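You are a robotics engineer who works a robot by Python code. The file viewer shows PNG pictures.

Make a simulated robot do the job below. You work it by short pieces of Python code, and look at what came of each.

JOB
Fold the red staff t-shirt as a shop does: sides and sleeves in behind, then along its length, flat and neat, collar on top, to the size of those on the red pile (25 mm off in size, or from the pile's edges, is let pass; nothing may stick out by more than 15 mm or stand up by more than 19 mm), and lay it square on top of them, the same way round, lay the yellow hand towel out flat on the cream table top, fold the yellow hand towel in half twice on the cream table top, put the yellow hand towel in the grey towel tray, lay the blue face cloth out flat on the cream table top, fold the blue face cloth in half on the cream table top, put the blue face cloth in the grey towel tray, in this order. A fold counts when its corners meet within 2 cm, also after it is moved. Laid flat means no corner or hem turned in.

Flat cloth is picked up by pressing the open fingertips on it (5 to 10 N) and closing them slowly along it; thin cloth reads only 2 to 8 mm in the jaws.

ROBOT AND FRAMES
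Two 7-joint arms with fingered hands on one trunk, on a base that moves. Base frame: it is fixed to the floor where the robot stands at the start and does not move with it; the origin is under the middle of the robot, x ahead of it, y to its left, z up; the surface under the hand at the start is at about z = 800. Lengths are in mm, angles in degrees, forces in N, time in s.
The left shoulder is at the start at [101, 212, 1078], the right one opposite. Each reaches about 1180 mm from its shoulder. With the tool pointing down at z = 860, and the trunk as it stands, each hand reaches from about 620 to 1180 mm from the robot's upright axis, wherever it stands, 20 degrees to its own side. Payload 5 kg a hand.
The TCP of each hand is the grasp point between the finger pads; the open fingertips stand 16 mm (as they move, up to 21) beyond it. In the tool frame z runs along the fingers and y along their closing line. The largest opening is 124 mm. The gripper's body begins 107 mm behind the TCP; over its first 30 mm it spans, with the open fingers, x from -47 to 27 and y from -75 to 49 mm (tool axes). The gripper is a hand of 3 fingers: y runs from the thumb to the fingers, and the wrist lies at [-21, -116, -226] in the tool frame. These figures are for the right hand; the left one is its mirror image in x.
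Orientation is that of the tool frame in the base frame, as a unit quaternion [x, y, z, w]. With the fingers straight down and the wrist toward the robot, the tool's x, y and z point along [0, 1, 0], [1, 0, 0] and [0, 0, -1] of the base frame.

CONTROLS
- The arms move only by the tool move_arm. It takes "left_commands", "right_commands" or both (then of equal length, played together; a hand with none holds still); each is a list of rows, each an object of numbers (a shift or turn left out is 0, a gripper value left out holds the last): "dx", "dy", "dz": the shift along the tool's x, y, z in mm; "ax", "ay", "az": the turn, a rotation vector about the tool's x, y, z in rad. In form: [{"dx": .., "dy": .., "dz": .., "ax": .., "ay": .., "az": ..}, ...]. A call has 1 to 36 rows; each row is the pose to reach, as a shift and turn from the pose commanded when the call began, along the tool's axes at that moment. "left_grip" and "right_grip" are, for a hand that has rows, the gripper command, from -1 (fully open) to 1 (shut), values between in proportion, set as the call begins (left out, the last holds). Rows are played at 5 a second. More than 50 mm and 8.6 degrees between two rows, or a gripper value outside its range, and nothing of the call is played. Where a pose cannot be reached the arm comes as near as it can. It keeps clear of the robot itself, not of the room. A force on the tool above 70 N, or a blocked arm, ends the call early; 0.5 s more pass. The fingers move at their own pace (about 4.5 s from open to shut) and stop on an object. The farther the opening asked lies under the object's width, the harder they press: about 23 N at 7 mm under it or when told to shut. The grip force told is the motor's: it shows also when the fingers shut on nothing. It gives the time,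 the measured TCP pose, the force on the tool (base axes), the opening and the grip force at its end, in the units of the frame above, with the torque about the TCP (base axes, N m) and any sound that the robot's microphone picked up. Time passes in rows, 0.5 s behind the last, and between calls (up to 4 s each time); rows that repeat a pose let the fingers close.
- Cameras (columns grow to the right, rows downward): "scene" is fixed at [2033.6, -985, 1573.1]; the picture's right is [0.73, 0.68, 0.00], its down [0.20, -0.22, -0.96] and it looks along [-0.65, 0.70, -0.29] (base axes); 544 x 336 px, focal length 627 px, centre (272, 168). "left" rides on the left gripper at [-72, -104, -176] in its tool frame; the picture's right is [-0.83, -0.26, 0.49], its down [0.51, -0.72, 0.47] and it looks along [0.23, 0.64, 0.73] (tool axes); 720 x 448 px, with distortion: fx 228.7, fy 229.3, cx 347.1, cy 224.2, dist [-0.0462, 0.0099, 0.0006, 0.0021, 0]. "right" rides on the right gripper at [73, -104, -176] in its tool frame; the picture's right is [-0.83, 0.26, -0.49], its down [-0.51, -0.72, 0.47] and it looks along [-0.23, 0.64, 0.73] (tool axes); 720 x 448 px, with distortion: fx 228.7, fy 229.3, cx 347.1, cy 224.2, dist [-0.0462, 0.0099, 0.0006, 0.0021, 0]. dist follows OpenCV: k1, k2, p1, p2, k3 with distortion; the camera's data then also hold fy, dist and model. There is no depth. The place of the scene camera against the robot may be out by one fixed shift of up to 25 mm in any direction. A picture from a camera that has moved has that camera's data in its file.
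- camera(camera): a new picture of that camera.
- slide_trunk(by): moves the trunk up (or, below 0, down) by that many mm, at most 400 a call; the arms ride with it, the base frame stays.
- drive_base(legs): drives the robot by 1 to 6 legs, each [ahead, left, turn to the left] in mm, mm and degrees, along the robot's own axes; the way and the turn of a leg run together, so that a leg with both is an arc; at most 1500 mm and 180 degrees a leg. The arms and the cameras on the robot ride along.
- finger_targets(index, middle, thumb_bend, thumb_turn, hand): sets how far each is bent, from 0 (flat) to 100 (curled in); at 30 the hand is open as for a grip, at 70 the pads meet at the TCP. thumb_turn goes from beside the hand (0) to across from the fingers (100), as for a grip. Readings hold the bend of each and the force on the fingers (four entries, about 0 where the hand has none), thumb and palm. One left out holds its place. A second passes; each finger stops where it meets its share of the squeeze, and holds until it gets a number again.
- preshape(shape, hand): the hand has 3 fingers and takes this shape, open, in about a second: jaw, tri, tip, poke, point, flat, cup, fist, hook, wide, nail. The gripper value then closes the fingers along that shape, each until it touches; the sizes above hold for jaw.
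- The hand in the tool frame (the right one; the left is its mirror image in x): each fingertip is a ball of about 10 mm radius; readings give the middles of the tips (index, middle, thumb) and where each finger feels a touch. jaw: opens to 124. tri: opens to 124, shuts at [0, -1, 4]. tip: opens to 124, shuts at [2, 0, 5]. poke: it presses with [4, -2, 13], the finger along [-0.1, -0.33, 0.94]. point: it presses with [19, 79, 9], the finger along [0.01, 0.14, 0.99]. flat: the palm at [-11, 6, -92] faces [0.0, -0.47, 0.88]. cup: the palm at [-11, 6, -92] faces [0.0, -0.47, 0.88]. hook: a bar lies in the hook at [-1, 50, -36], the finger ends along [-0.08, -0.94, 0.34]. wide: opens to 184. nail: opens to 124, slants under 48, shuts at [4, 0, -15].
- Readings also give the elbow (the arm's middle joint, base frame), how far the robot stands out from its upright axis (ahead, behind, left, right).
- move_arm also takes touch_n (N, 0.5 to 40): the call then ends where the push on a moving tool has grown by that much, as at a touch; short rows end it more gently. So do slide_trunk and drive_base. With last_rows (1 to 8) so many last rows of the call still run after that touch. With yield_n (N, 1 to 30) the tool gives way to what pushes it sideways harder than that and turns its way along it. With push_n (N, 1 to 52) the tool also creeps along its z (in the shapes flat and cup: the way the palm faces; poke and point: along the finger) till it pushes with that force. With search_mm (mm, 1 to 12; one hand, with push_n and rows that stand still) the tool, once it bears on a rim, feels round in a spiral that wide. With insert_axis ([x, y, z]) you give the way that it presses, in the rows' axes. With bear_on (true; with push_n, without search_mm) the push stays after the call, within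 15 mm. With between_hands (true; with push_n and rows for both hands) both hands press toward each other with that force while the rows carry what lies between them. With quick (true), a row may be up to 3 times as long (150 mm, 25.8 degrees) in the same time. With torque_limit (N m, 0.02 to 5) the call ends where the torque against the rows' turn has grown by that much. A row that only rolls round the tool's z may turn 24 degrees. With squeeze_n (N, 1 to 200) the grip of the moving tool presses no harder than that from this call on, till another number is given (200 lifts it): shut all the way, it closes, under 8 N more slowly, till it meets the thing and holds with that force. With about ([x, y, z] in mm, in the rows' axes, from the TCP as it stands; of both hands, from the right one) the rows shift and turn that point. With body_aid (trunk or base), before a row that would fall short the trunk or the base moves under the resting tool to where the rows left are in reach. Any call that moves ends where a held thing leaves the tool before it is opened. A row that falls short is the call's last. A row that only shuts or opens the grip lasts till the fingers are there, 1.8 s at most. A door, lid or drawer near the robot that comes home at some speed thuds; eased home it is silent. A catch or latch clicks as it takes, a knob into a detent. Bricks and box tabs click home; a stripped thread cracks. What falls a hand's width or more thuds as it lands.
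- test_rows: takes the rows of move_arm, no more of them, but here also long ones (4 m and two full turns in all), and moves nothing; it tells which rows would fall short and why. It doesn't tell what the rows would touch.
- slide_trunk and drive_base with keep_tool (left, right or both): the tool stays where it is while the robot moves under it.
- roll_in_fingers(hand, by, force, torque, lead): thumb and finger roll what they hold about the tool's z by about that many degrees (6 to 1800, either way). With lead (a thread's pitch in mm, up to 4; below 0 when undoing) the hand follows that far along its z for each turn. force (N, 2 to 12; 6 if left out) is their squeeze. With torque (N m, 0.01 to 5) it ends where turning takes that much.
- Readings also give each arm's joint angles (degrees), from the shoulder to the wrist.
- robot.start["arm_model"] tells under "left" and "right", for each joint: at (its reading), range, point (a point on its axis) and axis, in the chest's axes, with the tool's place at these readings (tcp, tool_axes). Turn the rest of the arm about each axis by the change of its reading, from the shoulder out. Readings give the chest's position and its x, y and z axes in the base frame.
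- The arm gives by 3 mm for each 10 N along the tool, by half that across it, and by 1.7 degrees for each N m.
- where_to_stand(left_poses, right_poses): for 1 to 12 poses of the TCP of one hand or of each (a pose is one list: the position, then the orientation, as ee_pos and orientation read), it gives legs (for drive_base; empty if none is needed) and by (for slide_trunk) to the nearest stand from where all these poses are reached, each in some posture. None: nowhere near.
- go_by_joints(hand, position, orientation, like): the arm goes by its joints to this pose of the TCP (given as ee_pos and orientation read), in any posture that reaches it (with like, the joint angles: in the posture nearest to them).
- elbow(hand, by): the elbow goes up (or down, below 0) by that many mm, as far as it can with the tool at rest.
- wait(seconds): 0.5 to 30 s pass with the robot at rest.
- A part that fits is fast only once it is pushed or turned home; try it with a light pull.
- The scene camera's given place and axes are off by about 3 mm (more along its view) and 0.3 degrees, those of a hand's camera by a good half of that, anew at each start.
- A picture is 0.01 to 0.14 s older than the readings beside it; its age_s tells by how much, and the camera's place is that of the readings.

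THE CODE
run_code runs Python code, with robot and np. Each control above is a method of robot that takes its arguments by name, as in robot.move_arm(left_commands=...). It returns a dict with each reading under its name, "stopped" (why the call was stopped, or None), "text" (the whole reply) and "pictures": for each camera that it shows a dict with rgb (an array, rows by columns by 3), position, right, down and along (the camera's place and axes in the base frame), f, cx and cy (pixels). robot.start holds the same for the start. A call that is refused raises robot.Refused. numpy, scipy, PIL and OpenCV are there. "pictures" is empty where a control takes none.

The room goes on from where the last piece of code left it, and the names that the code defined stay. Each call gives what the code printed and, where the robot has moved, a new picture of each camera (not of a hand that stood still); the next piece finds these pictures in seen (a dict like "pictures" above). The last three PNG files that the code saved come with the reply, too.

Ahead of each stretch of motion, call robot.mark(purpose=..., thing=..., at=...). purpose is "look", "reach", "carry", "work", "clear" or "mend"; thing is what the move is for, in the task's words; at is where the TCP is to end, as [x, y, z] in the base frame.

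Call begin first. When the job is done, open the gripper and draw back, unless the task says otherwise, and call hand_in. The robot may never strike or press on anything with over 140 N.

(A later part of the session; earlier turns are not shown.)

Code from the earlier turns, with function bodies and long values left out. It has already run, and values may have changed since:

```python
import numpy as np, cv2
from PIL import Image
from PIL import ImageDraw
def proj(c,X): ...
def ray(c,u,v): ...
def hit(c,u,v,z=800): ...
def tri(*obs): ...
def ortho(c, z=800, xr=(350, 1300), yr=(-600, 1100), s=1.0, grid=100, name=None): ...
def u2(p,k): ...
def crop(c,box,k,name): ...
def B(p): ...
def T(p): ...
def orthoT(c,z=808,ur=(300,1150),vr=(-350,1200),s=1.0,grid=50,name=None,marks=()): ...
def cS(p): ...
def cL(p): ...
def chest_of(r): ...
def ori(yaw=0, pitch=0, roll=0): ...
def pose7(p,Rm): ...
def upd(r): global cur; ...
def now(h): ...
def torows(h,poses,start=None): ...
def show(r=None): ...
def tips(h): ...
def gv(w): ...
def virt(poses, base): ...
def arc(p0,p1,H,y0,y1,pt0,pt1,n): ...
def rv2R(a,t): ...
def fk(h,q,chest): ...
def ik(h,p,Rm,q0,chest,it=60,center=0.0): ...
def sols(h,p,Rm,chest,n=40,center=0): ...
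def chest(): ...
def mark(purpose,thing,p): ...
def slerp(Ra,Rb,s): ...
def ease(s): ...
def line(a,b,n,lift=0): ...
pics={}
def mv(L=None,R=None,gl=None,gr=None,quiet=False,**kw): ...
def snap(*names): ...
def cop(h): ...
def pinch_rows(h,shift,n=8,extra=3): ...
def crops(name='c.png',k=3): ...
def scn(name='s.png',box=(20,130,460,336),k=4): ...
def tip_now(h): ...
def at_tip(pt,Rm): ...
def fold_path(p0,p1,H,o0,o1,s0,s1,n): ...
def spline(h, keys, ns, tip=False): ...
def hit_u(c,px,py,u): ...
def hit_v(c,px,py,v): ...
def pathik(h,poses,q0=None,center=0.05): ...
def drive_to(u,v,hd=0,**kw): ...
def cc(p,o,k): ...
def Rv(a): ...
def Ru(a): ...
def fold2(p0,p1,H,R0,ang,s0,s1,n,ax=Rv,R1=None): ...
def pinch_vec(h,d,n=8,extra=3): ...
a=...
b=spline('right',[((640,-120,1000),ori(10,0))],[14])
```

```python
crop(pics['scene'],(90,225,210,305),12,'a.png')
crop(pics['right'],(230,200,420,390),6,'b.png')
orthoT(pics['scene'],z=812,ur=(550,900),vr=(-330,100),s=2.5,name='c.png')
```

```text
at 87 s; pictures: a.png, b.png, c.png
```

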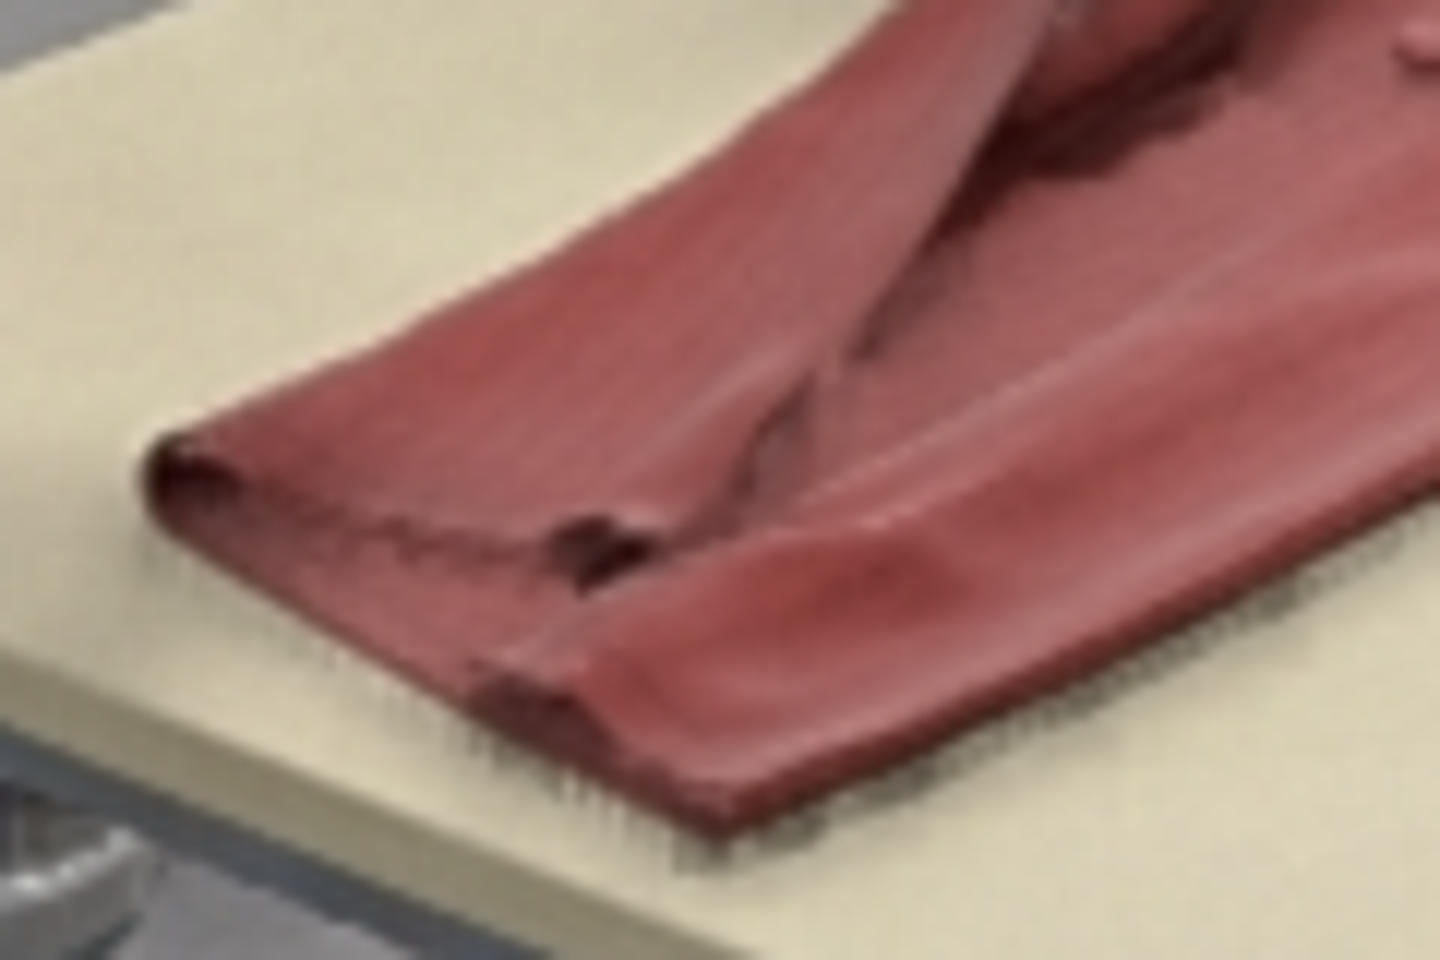

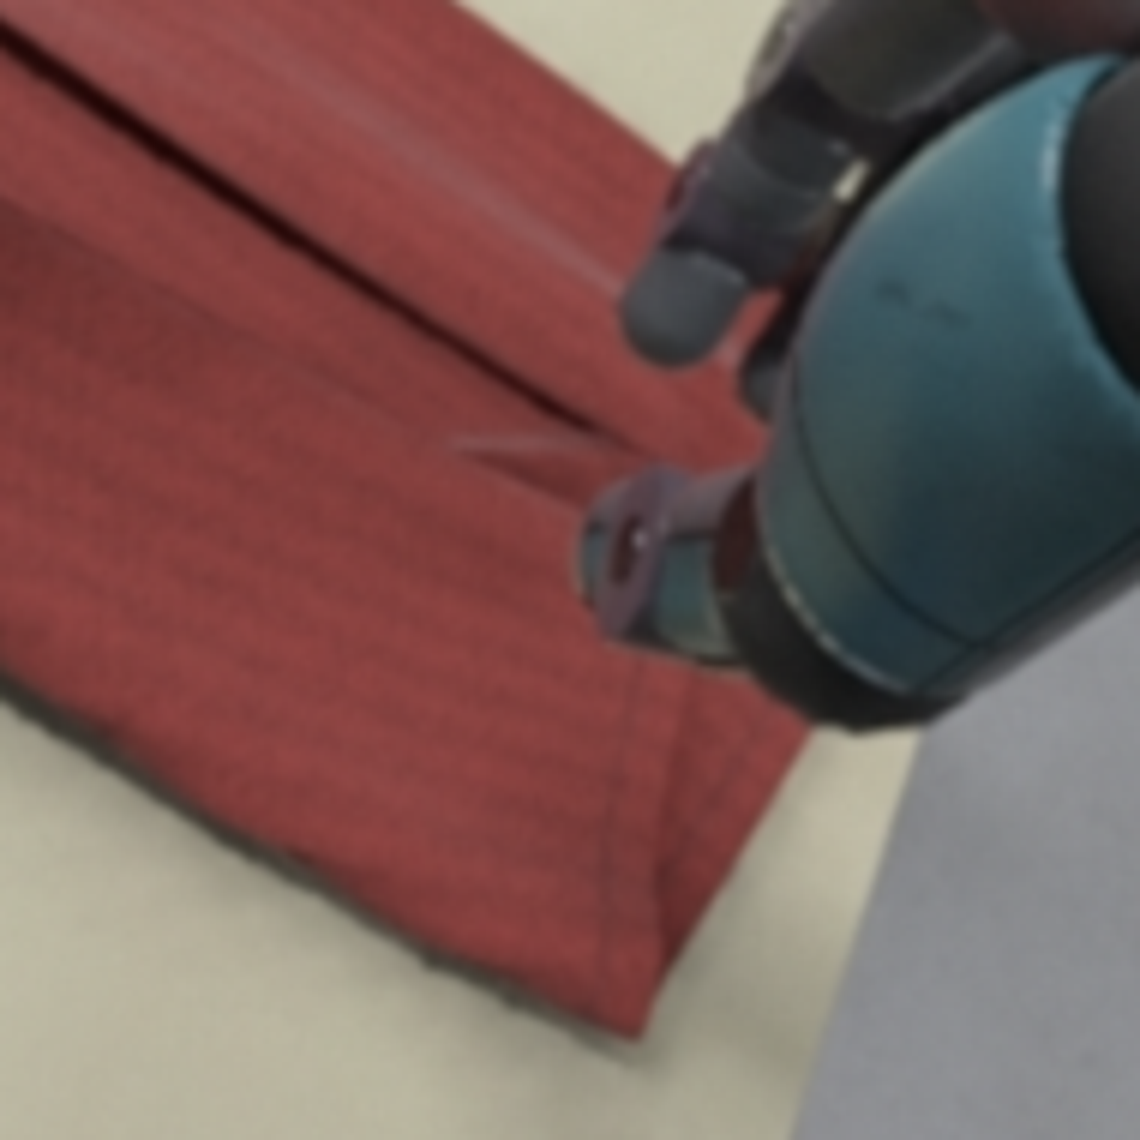

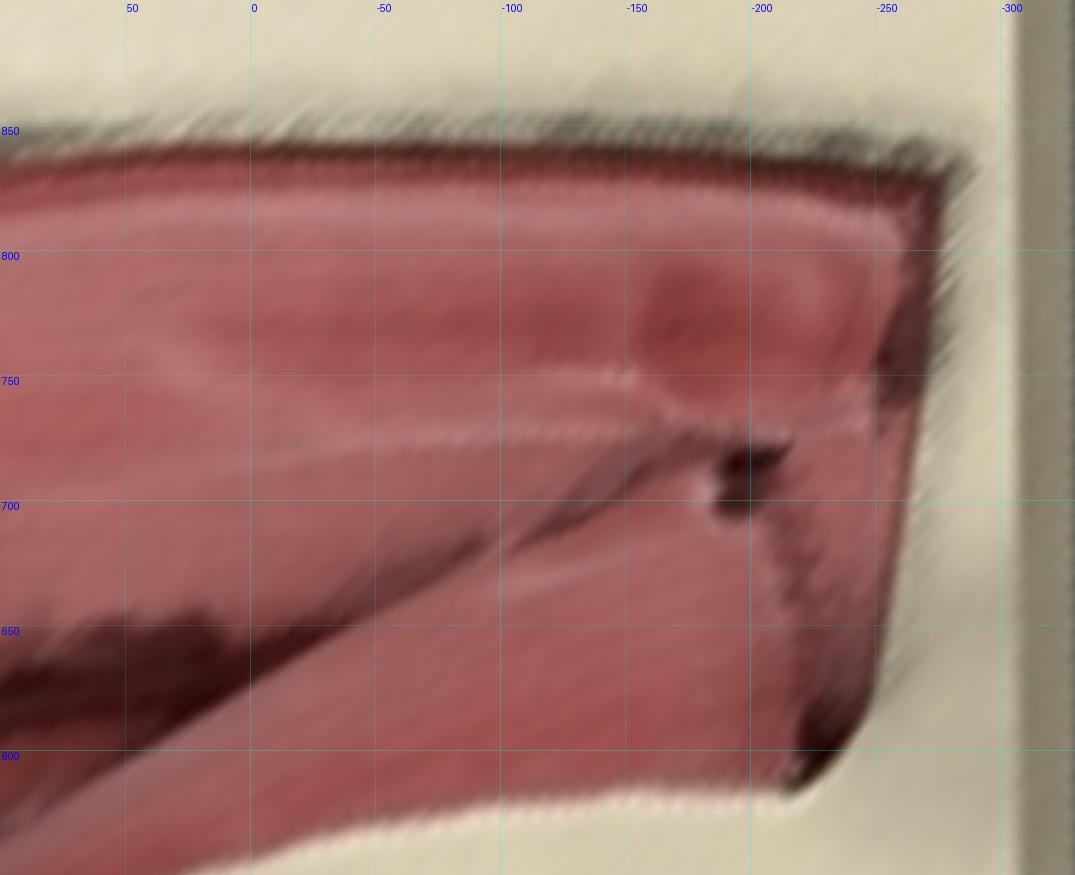

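```python
mark('mend','red staff t-shirt, near hem corner dragged out of place',(712,-190,822))
r=mv(None,line(now('right'),((710,-192,850),ori(0,0)),8),None,gv(26))
snap()
crop(pics['right'],(230,170,420,360),5,'b.png')
orthoT(pics['right'],z=812,ur=(560,880),vr=(-300,20),s=3,name='c.png',marks=tips('right'))
```

```text
t 89.0 stopped: None
  left [ 580.   258.6 1020. ] F [0.2, -0.1, -0.6] w 0.0 g 23.1 q [96, 66, -72, 113, 111, -68, -49] elb [ 266.  664. 1217.]
  right [ 709.9 -190.7  850.4] F [0.1, 0.2, 0.3] w 26.2 g 0.0 q [105, 54, -104, 111, 40, -57, 75] elb [ 347. -553. 1217.]
at 89 s; pictures: scene, right, b.png, c.png
```

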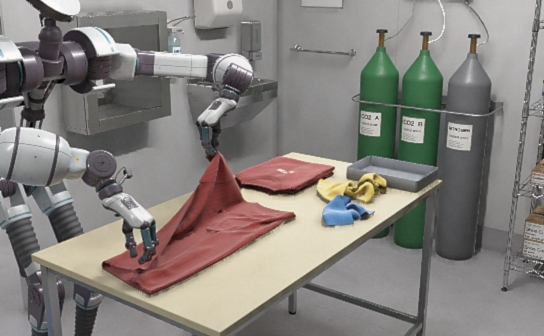

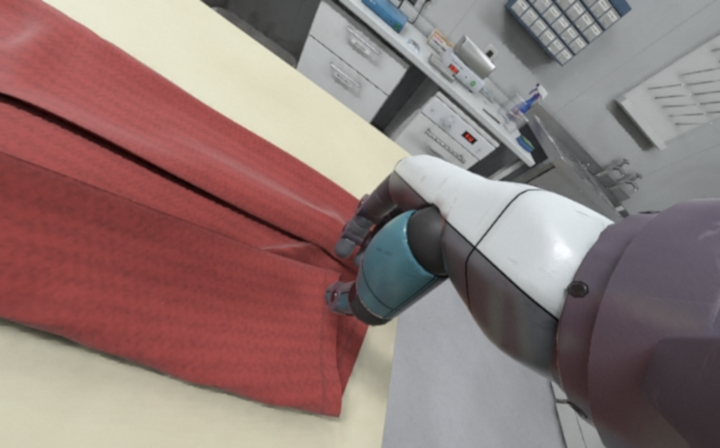

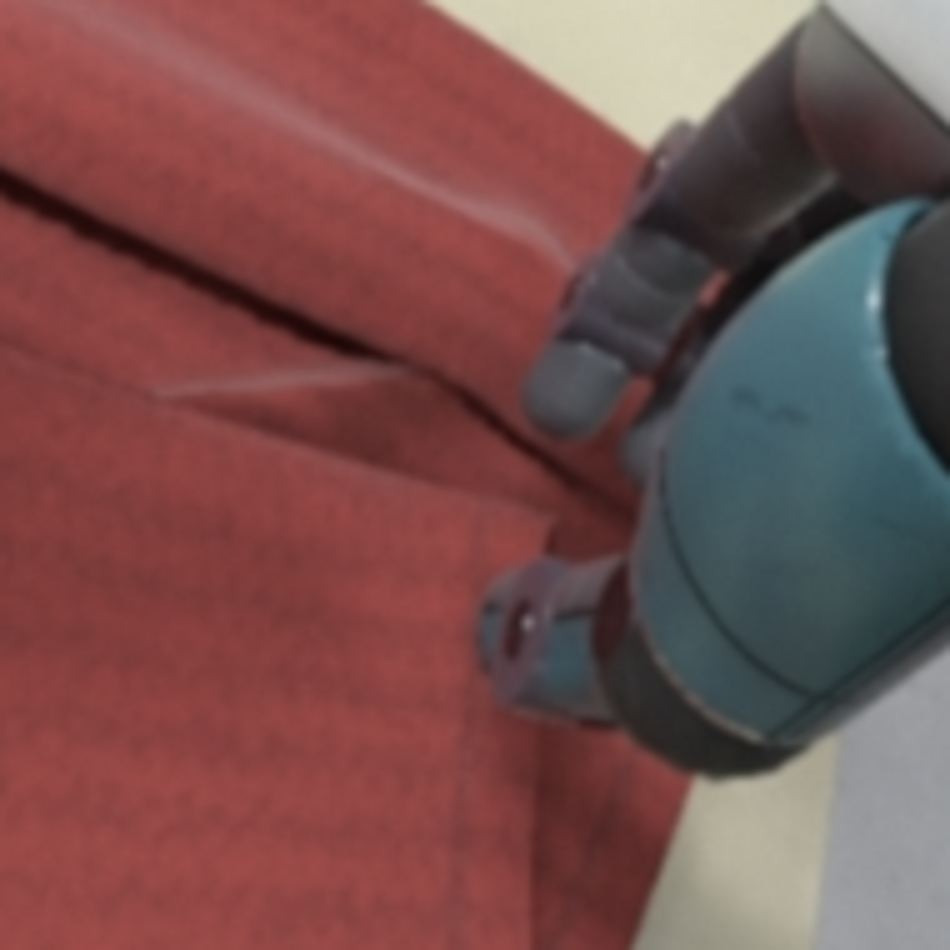

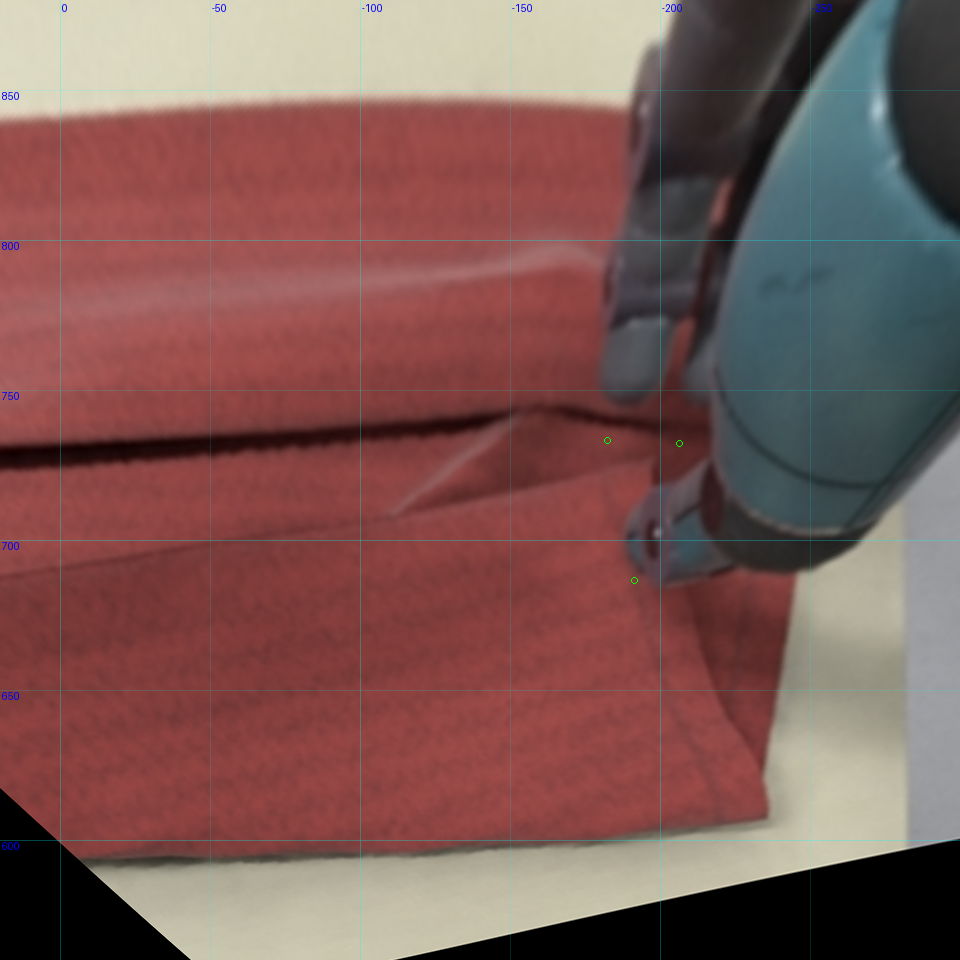

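```python
r=mv(None,line(now('right'),((706,-180,823),ori(0,0)),4),quiet=True)
r=mv(None,pinch_vec('right',(-5,0,0),5,3),None,1)
r=mv(None,line(now('right'),((692,-192,845),ori(0,0)),4))
snap()
crop(pics['right'],(130,170,420,440),4,'b.png')
crop(pics['scene'],(90,225,210,305),12,'a.png')
```

```text
t 92.0 stopped: None
  left [ 580.   258.5 1019.9] F [0.0, -0.2, -0.7] w 0.0 g 23.0 q [96, 66, -72, 113, 111, -68, -49] elb [ 266.  664. 1217.]
  right [ 701.3 -181.   822.9] F [0.2, 0.4, 0.7] w 0.0 g 22.9 q [102, 53, -103, 110, 36, -58, 78] elb [ 351. -546. 1200.]
t 93.3 stopped: None
  left [ 580.   258.6 1019.9] F [0.1, -0.3, -0.6] w 0.0 g 22.6 q [96, 66, -72, 113, 111, -68, -49] elb [ 266.  664. 1215.]
  right [ 692.2 -191.4  845.8] F [0.0, 0.3, 0.5] w 0.0 g 17.2 q [104, 56, -104, 113, 38, -58, 77] elb [ 340. -559. 1213.]
at 93 s; pictures: scene, right, b.png, a.png
```

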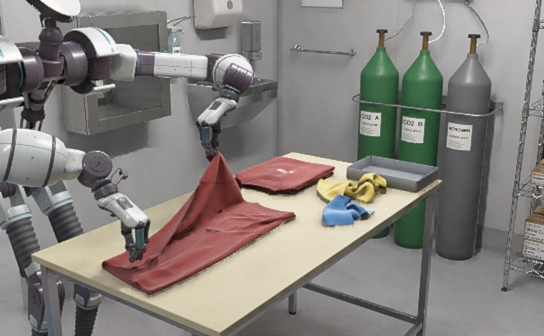

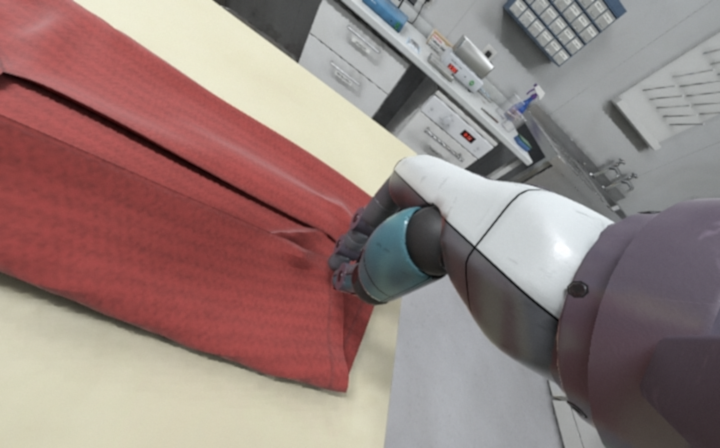

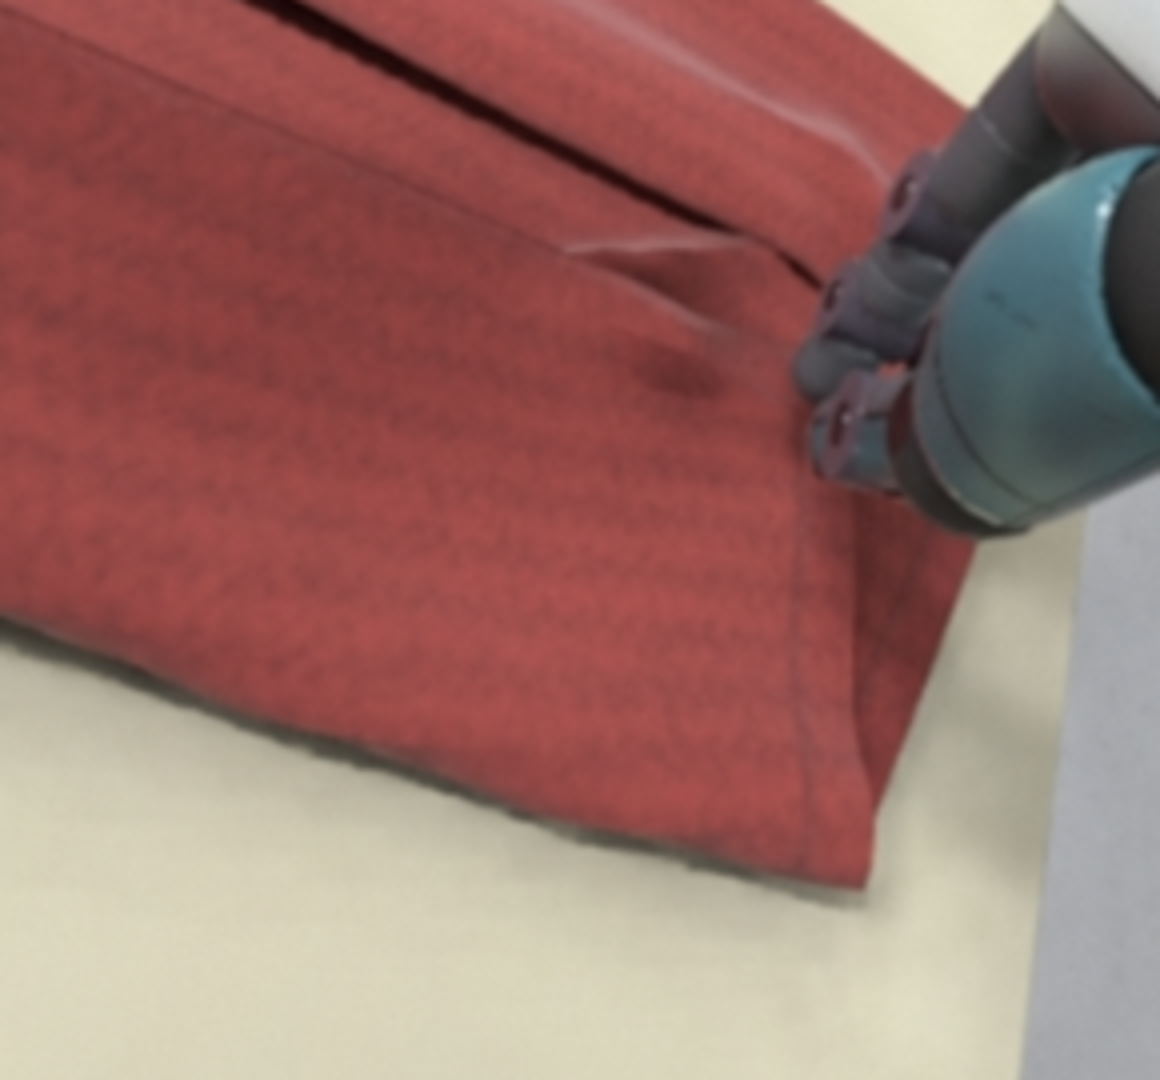

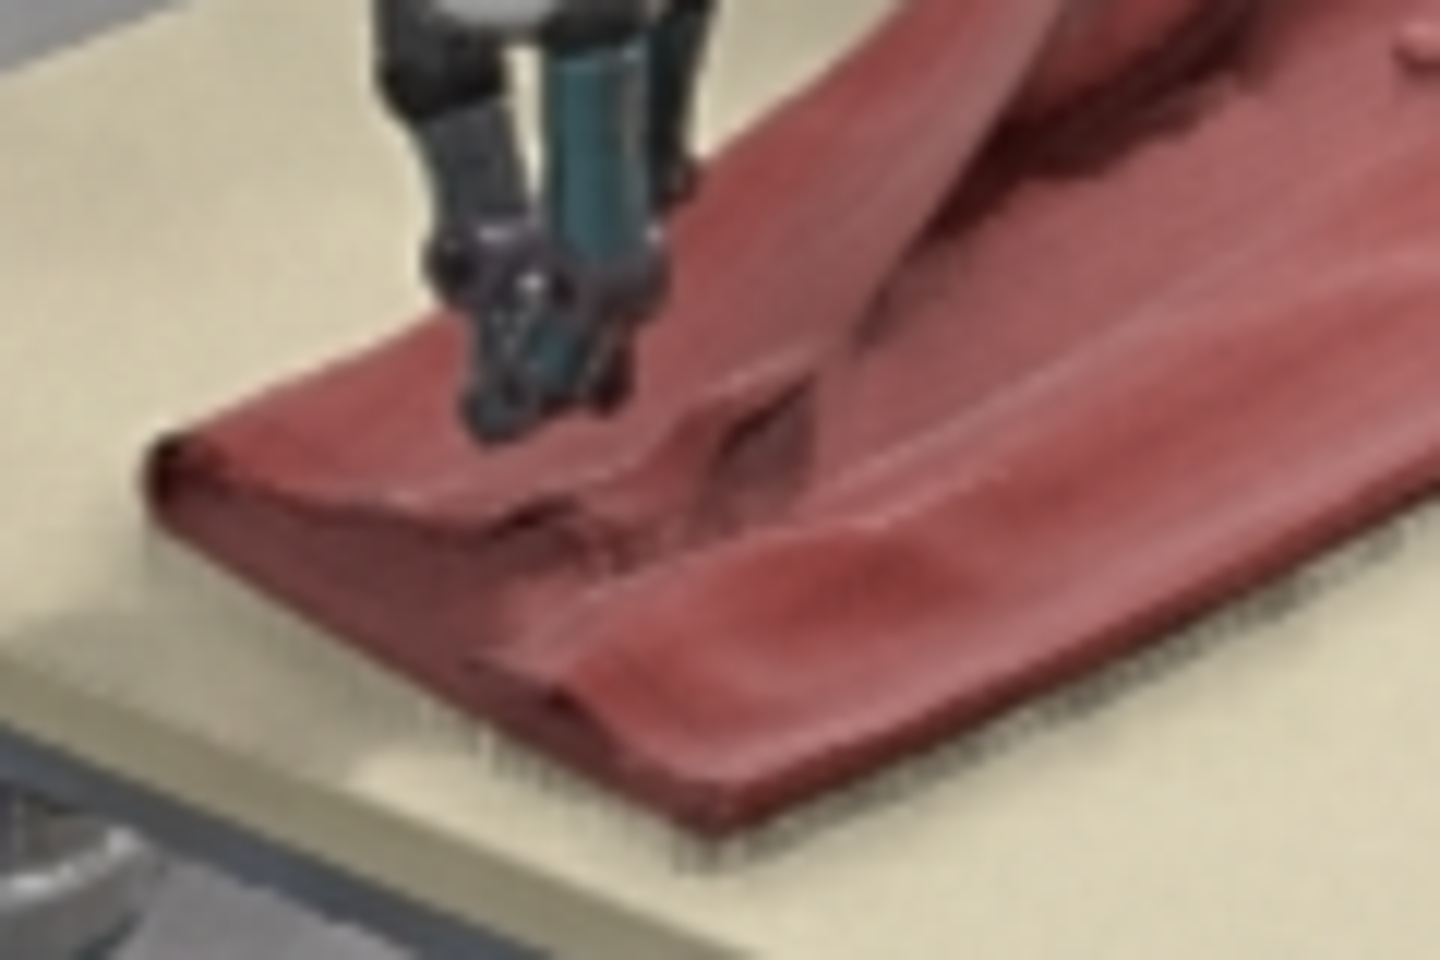

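```python
r=mv(None,spline('right',[((688,-184,840),ori(0,0)),((688,-182,825),ori(0,0.3))],[5,3]),None,gv(34),quiet=True)
r=mv(None,[now('right')]*7,push_n=2.5); print(cop('right'),tips('right').round(1))
snap('right'); orthoT(pics['right'],z=808,ur=(560,880),vr=(-300,20),s=3,name='c.png',marks=tips('right'))
```

```text
t 98.1 stopped: None
  left [ 579.9  258.7 1020. ] F [0.2, -0.3, -0.4] w 0.0 g 22.7 q [96, 66, -72, 113, 111, -68, -49] elb [ 266.  664. 1215.]
  right [ 687.6 -182.5  819.6] F [0.1, 0.0, 1.5] w 32.9 g 0.0 q [101, 54, -104, 113, 34, -58, 79] elb [ 343. -554. 1197.]
[ -7. -49.] [[ 714.9 -173.1  814.9]
 [ 714.1 -198.9  816.4]
 [ 659.2 -182.8  815.4]]
at 98 s; pictures: scene, right, c.png
```

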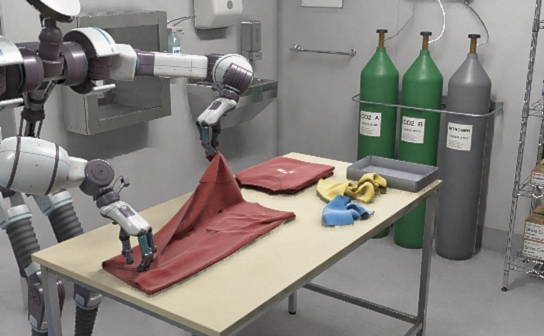

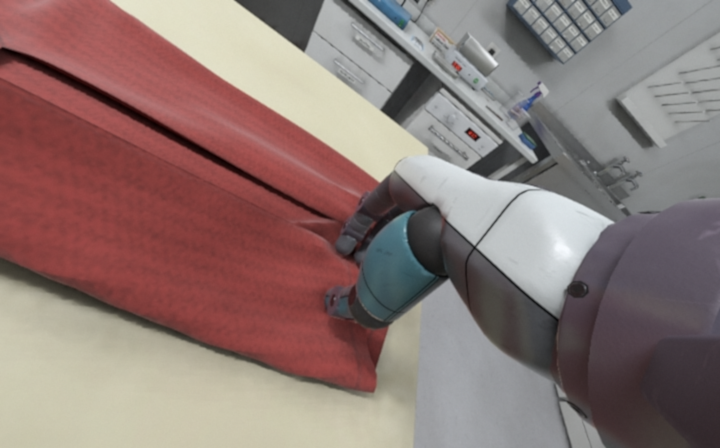

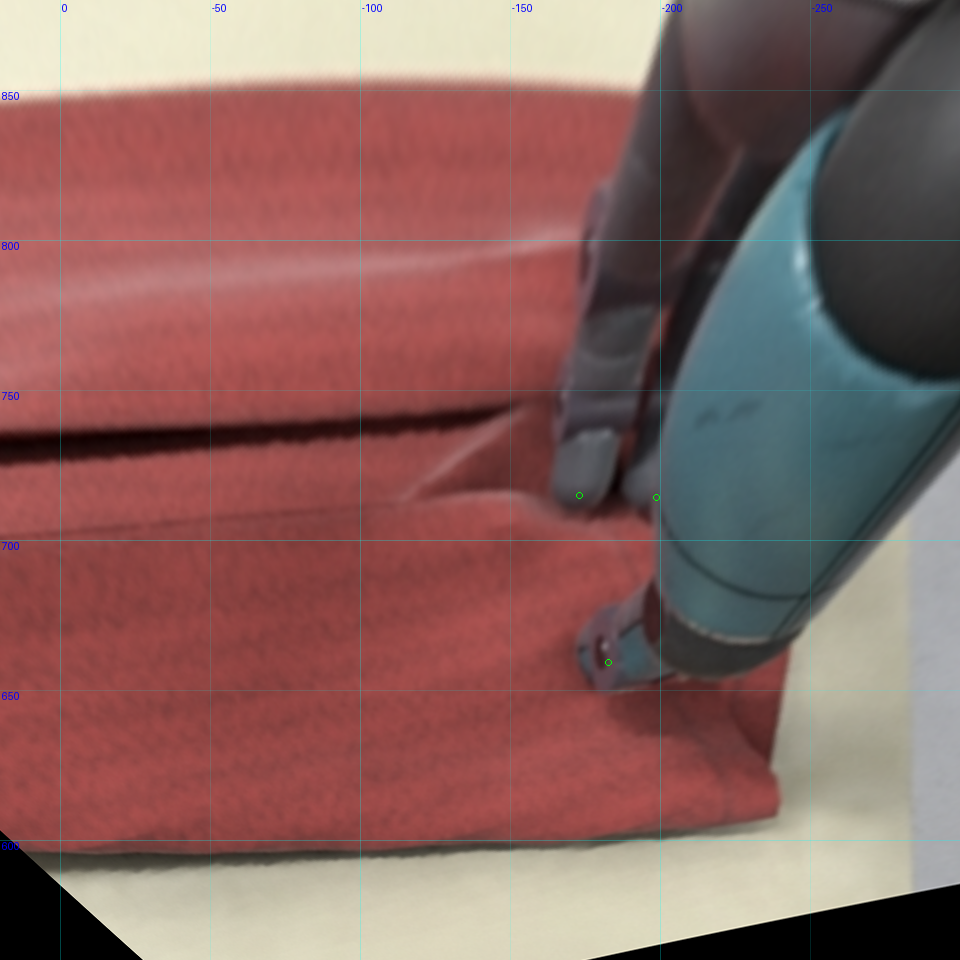

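```python
p,_=now('right')
r=mv(None,[(p+np.array([-13,0,0])*min(1,(i+1)/6),ori(0,-1)) for i in range(9)],None,1,push_n=3)
snap('right'); crop(pics['right'],(230,170,420,360),4,'c.png')
r=mv(None,line(now('right'),((672,-194,845),ori(0,0)),4))
snap()
crop(pics['right'],(130,170,420,440),4,'b.png')
crop(pics['scene'],(90,225,210,305),12,'a.png')
```

```text
t 100.3 stopped: None
  left [ 579.7  258.7 1020. ] F [0.2, -0.2, -0.6] w 0.0 g 23.7 q [96, 66, -72, 113, 111, -68, -49] elb [ 266.  664. 1215.]
  right [ 674.6 -181.4  820.4] F [-0.1, 0.3, 3.3] w 0.0 g 22.6 q [101, 55, -103, 114, 36, -59, 79] elb [ 341. -555. 1197.]
t 101.7 stopped: None
  left [ 580.   258.6 1020. ] F [0.2, -0.1, -0.7] w 0.0 g 22.6 q [96, 66, -72, 113, 111, -68, -49] elb [ 266.  664. 1215.]
  right [ 672.2 -194.6  843.4] F [0.2, 0.5, 0.2] w 0.0 g 22.7 q [102, 58, -102, 116, 36, -60, 78] elb [ 326. -568. 1207.]
at 102 s; pictures: scene, right, c.png, b.png, a.png
```

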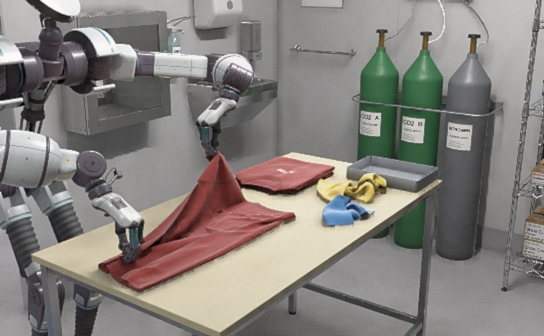

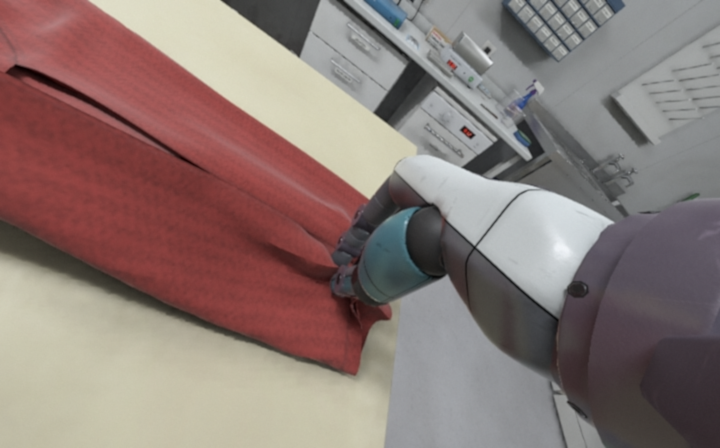

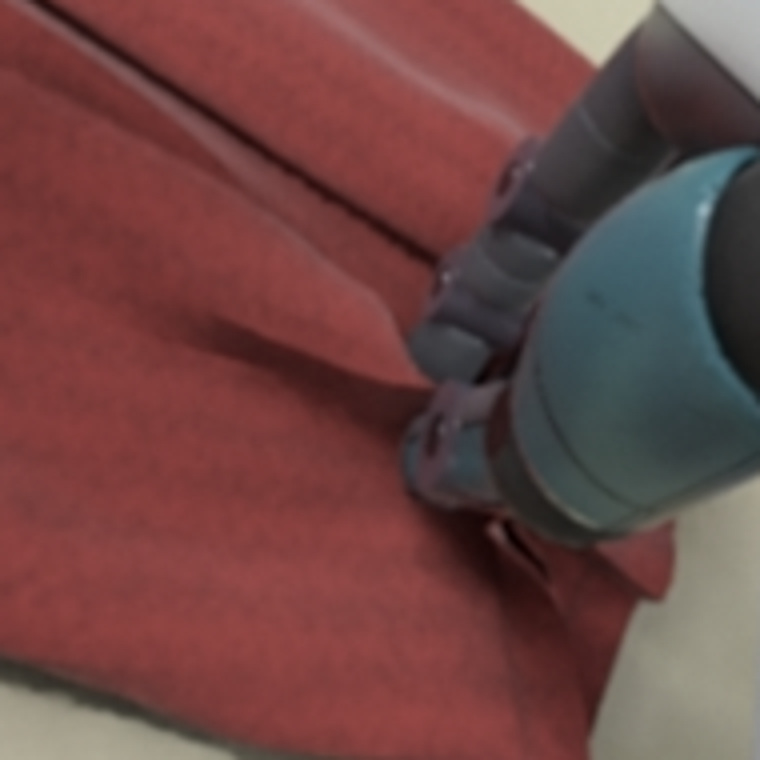

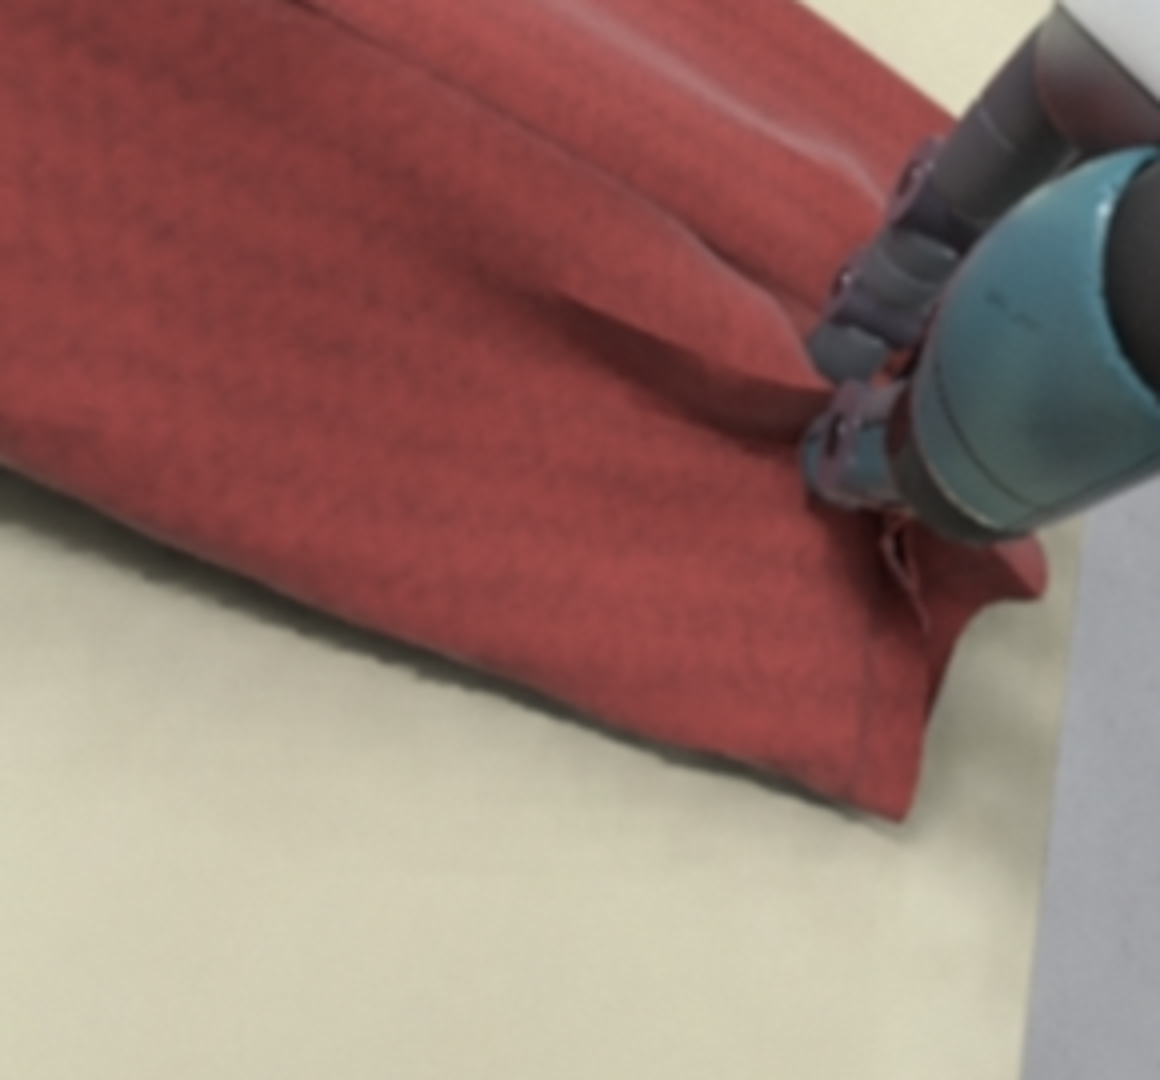

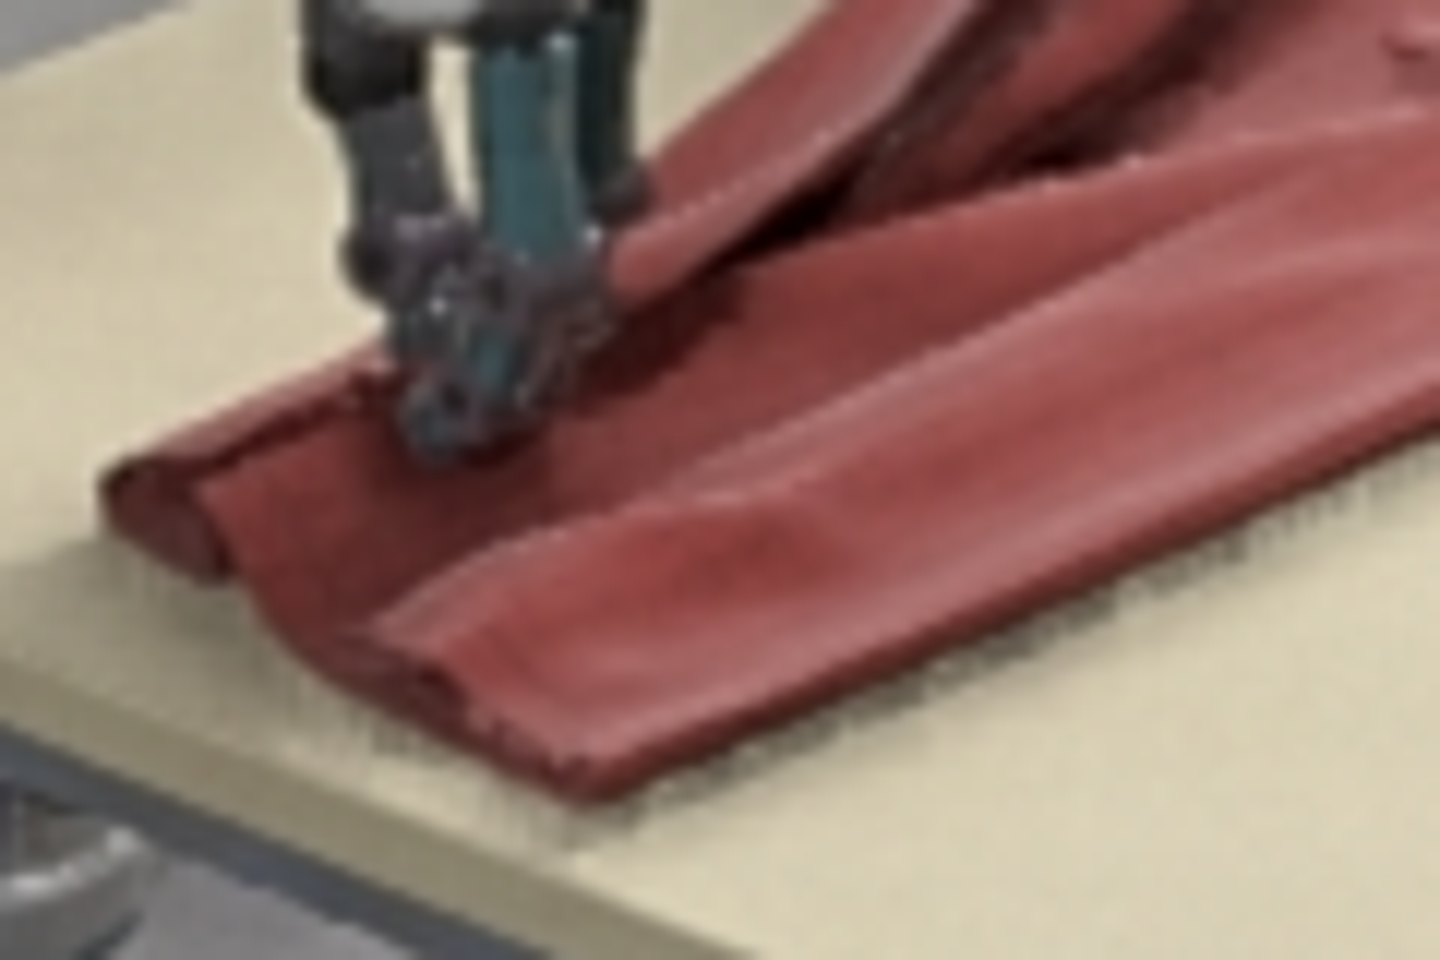

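```python
r=mv(None,line(now('right'),((674,-211,828),ori(0,0)),4),quiet=True)
r=mv(None,spline('right',[((678,-211,830),ori(0,0)),((700,-215,875),ori(0,0)),((770,-235,870),ori(0,0))],[4,3,4]),None,gv(22))
snap()
orthoT(pics['right'],z=810,ur=(540,900),vr=(-320,100),s=3,name='b.png',marks=tips('right'))
crop(pics['scene'],(80,215,210,305),11,'a.png')
```

```text
t 105.9 stopped: None
  left [ 580.   258.4 1020. ] F [0.1, -0.1, -0.5] w 0.0 g 22.9 q [96, 66, -72, 113, 111, -68, -49] elb [ 266.  664. 1216.]
  right [ 770.6 -235.9  870.9] F [0.1, 0.2, 0.1] w 24.3 g 0.1 q [107, 54, -102, 102, 47, -53, 65] elb [ 351. -552. 1226.]
at 106 s; pictures: scene, right, b.png, a.png
```

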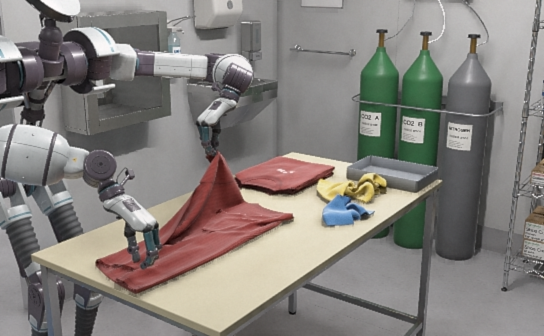

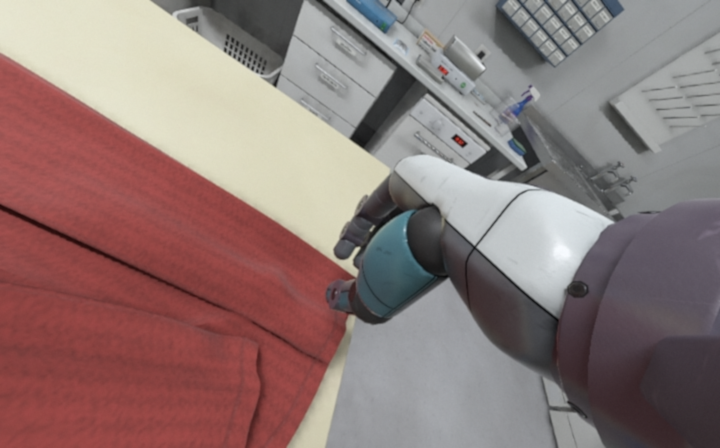

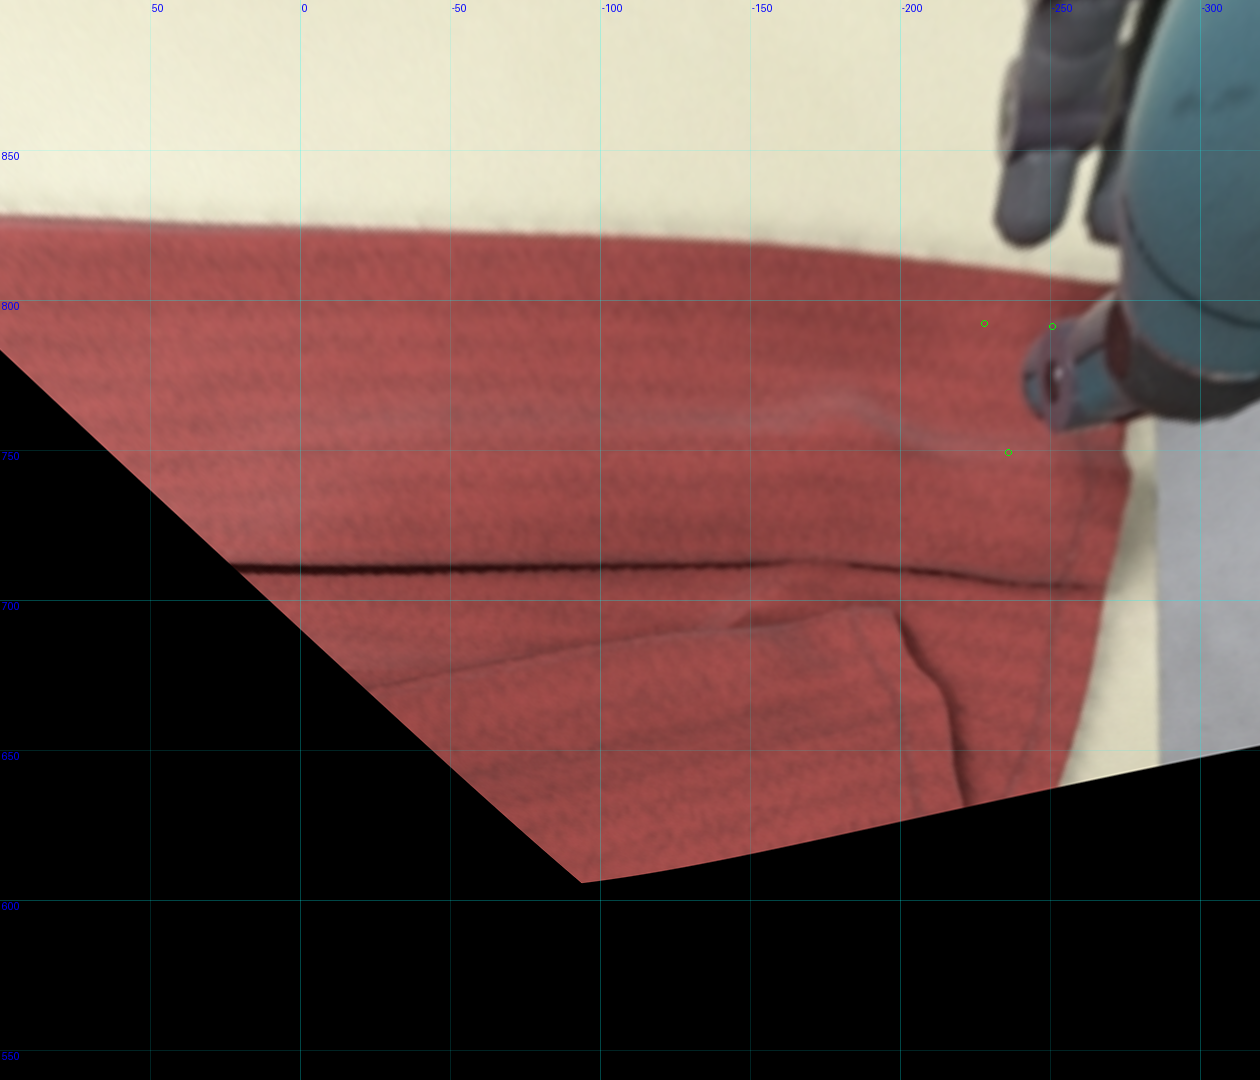

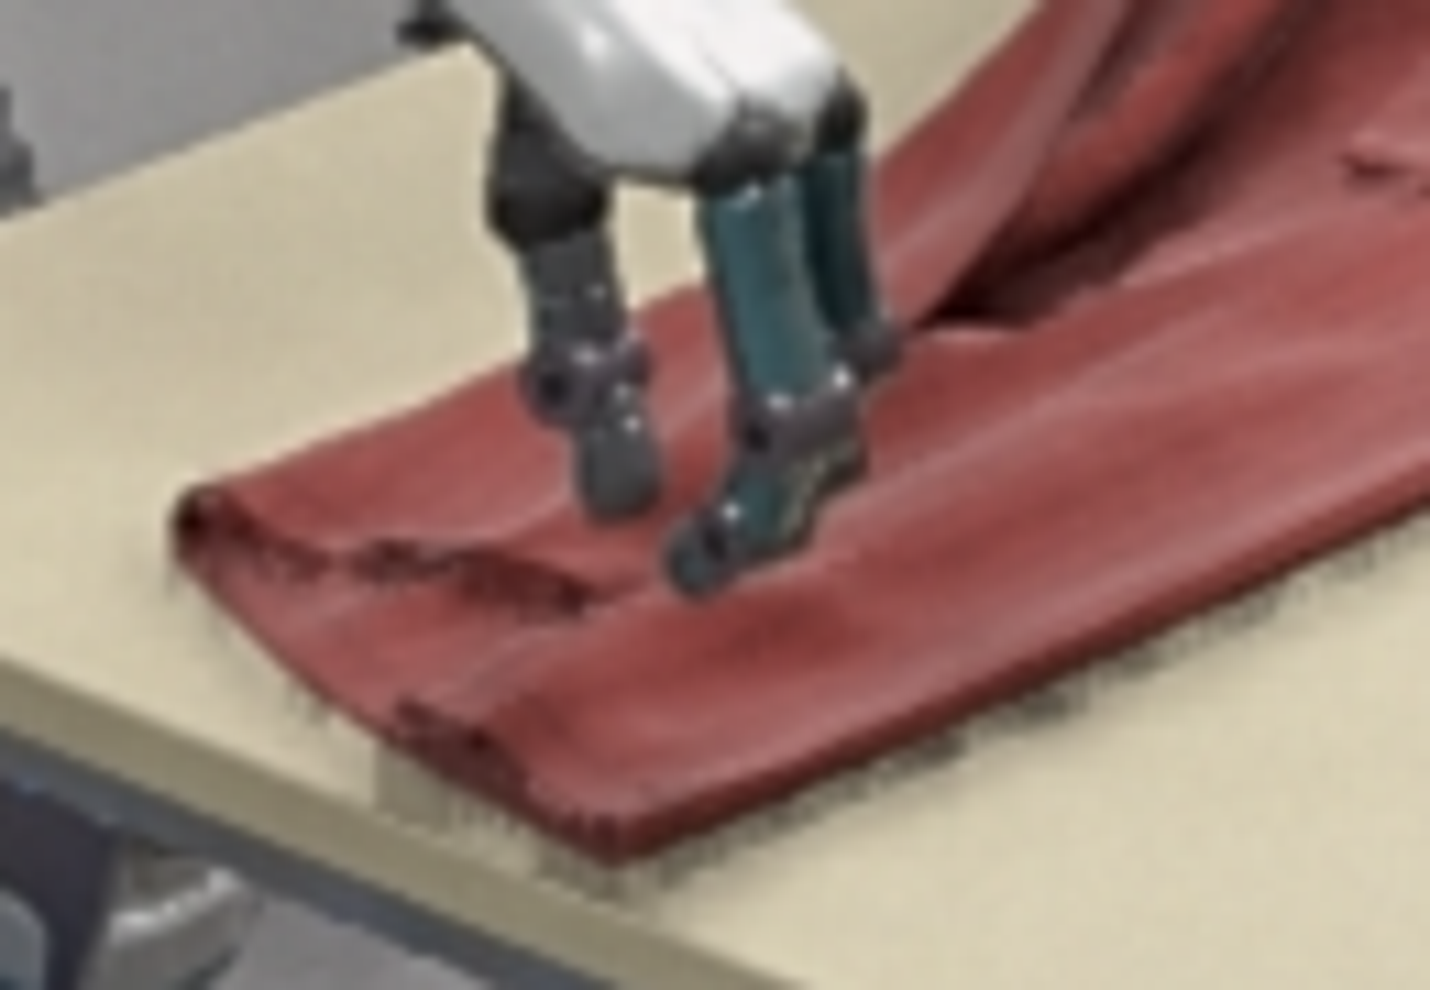

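```python
R,S=pics['right'],pics['scene']
I=Image.fromarray(S['rgb']).crop((80,170,260,305)).resize((1440,1080),Image.BICUBIC); d=ImageDraw.Draw(I)
o=T(R['position'])
for (u,v) in[(697,-197),(692,-150),(686,-100),(678,-60),(671,-25)]:
    for z,c in zip((810,820,830,840,850,860,870),('white','yellow','lime','cyan','blue','magenta','black')):
        X=o+(np.array((u,v,810))-o)*(o[2]-z)/(o[2]-810)
        q_=(proj(S,B(X))-[80,170]+.5)*8; d.ellipse([q_[0]-3,q_[1]-3,q_[0]+3,q_[1]+3],fill=c)
I.save('a.png')
im=R['rgb'][120:448,0:400].astype(float); im=np.clip((im-im.mean((0,1)))*4+128,0,255).astype(np.uint8)
Image.fromarray(im).resize((1200,984),Image.BICUBIC).save('b.png')
```

```text
at 106 s; pictures: a.png, b.png
```

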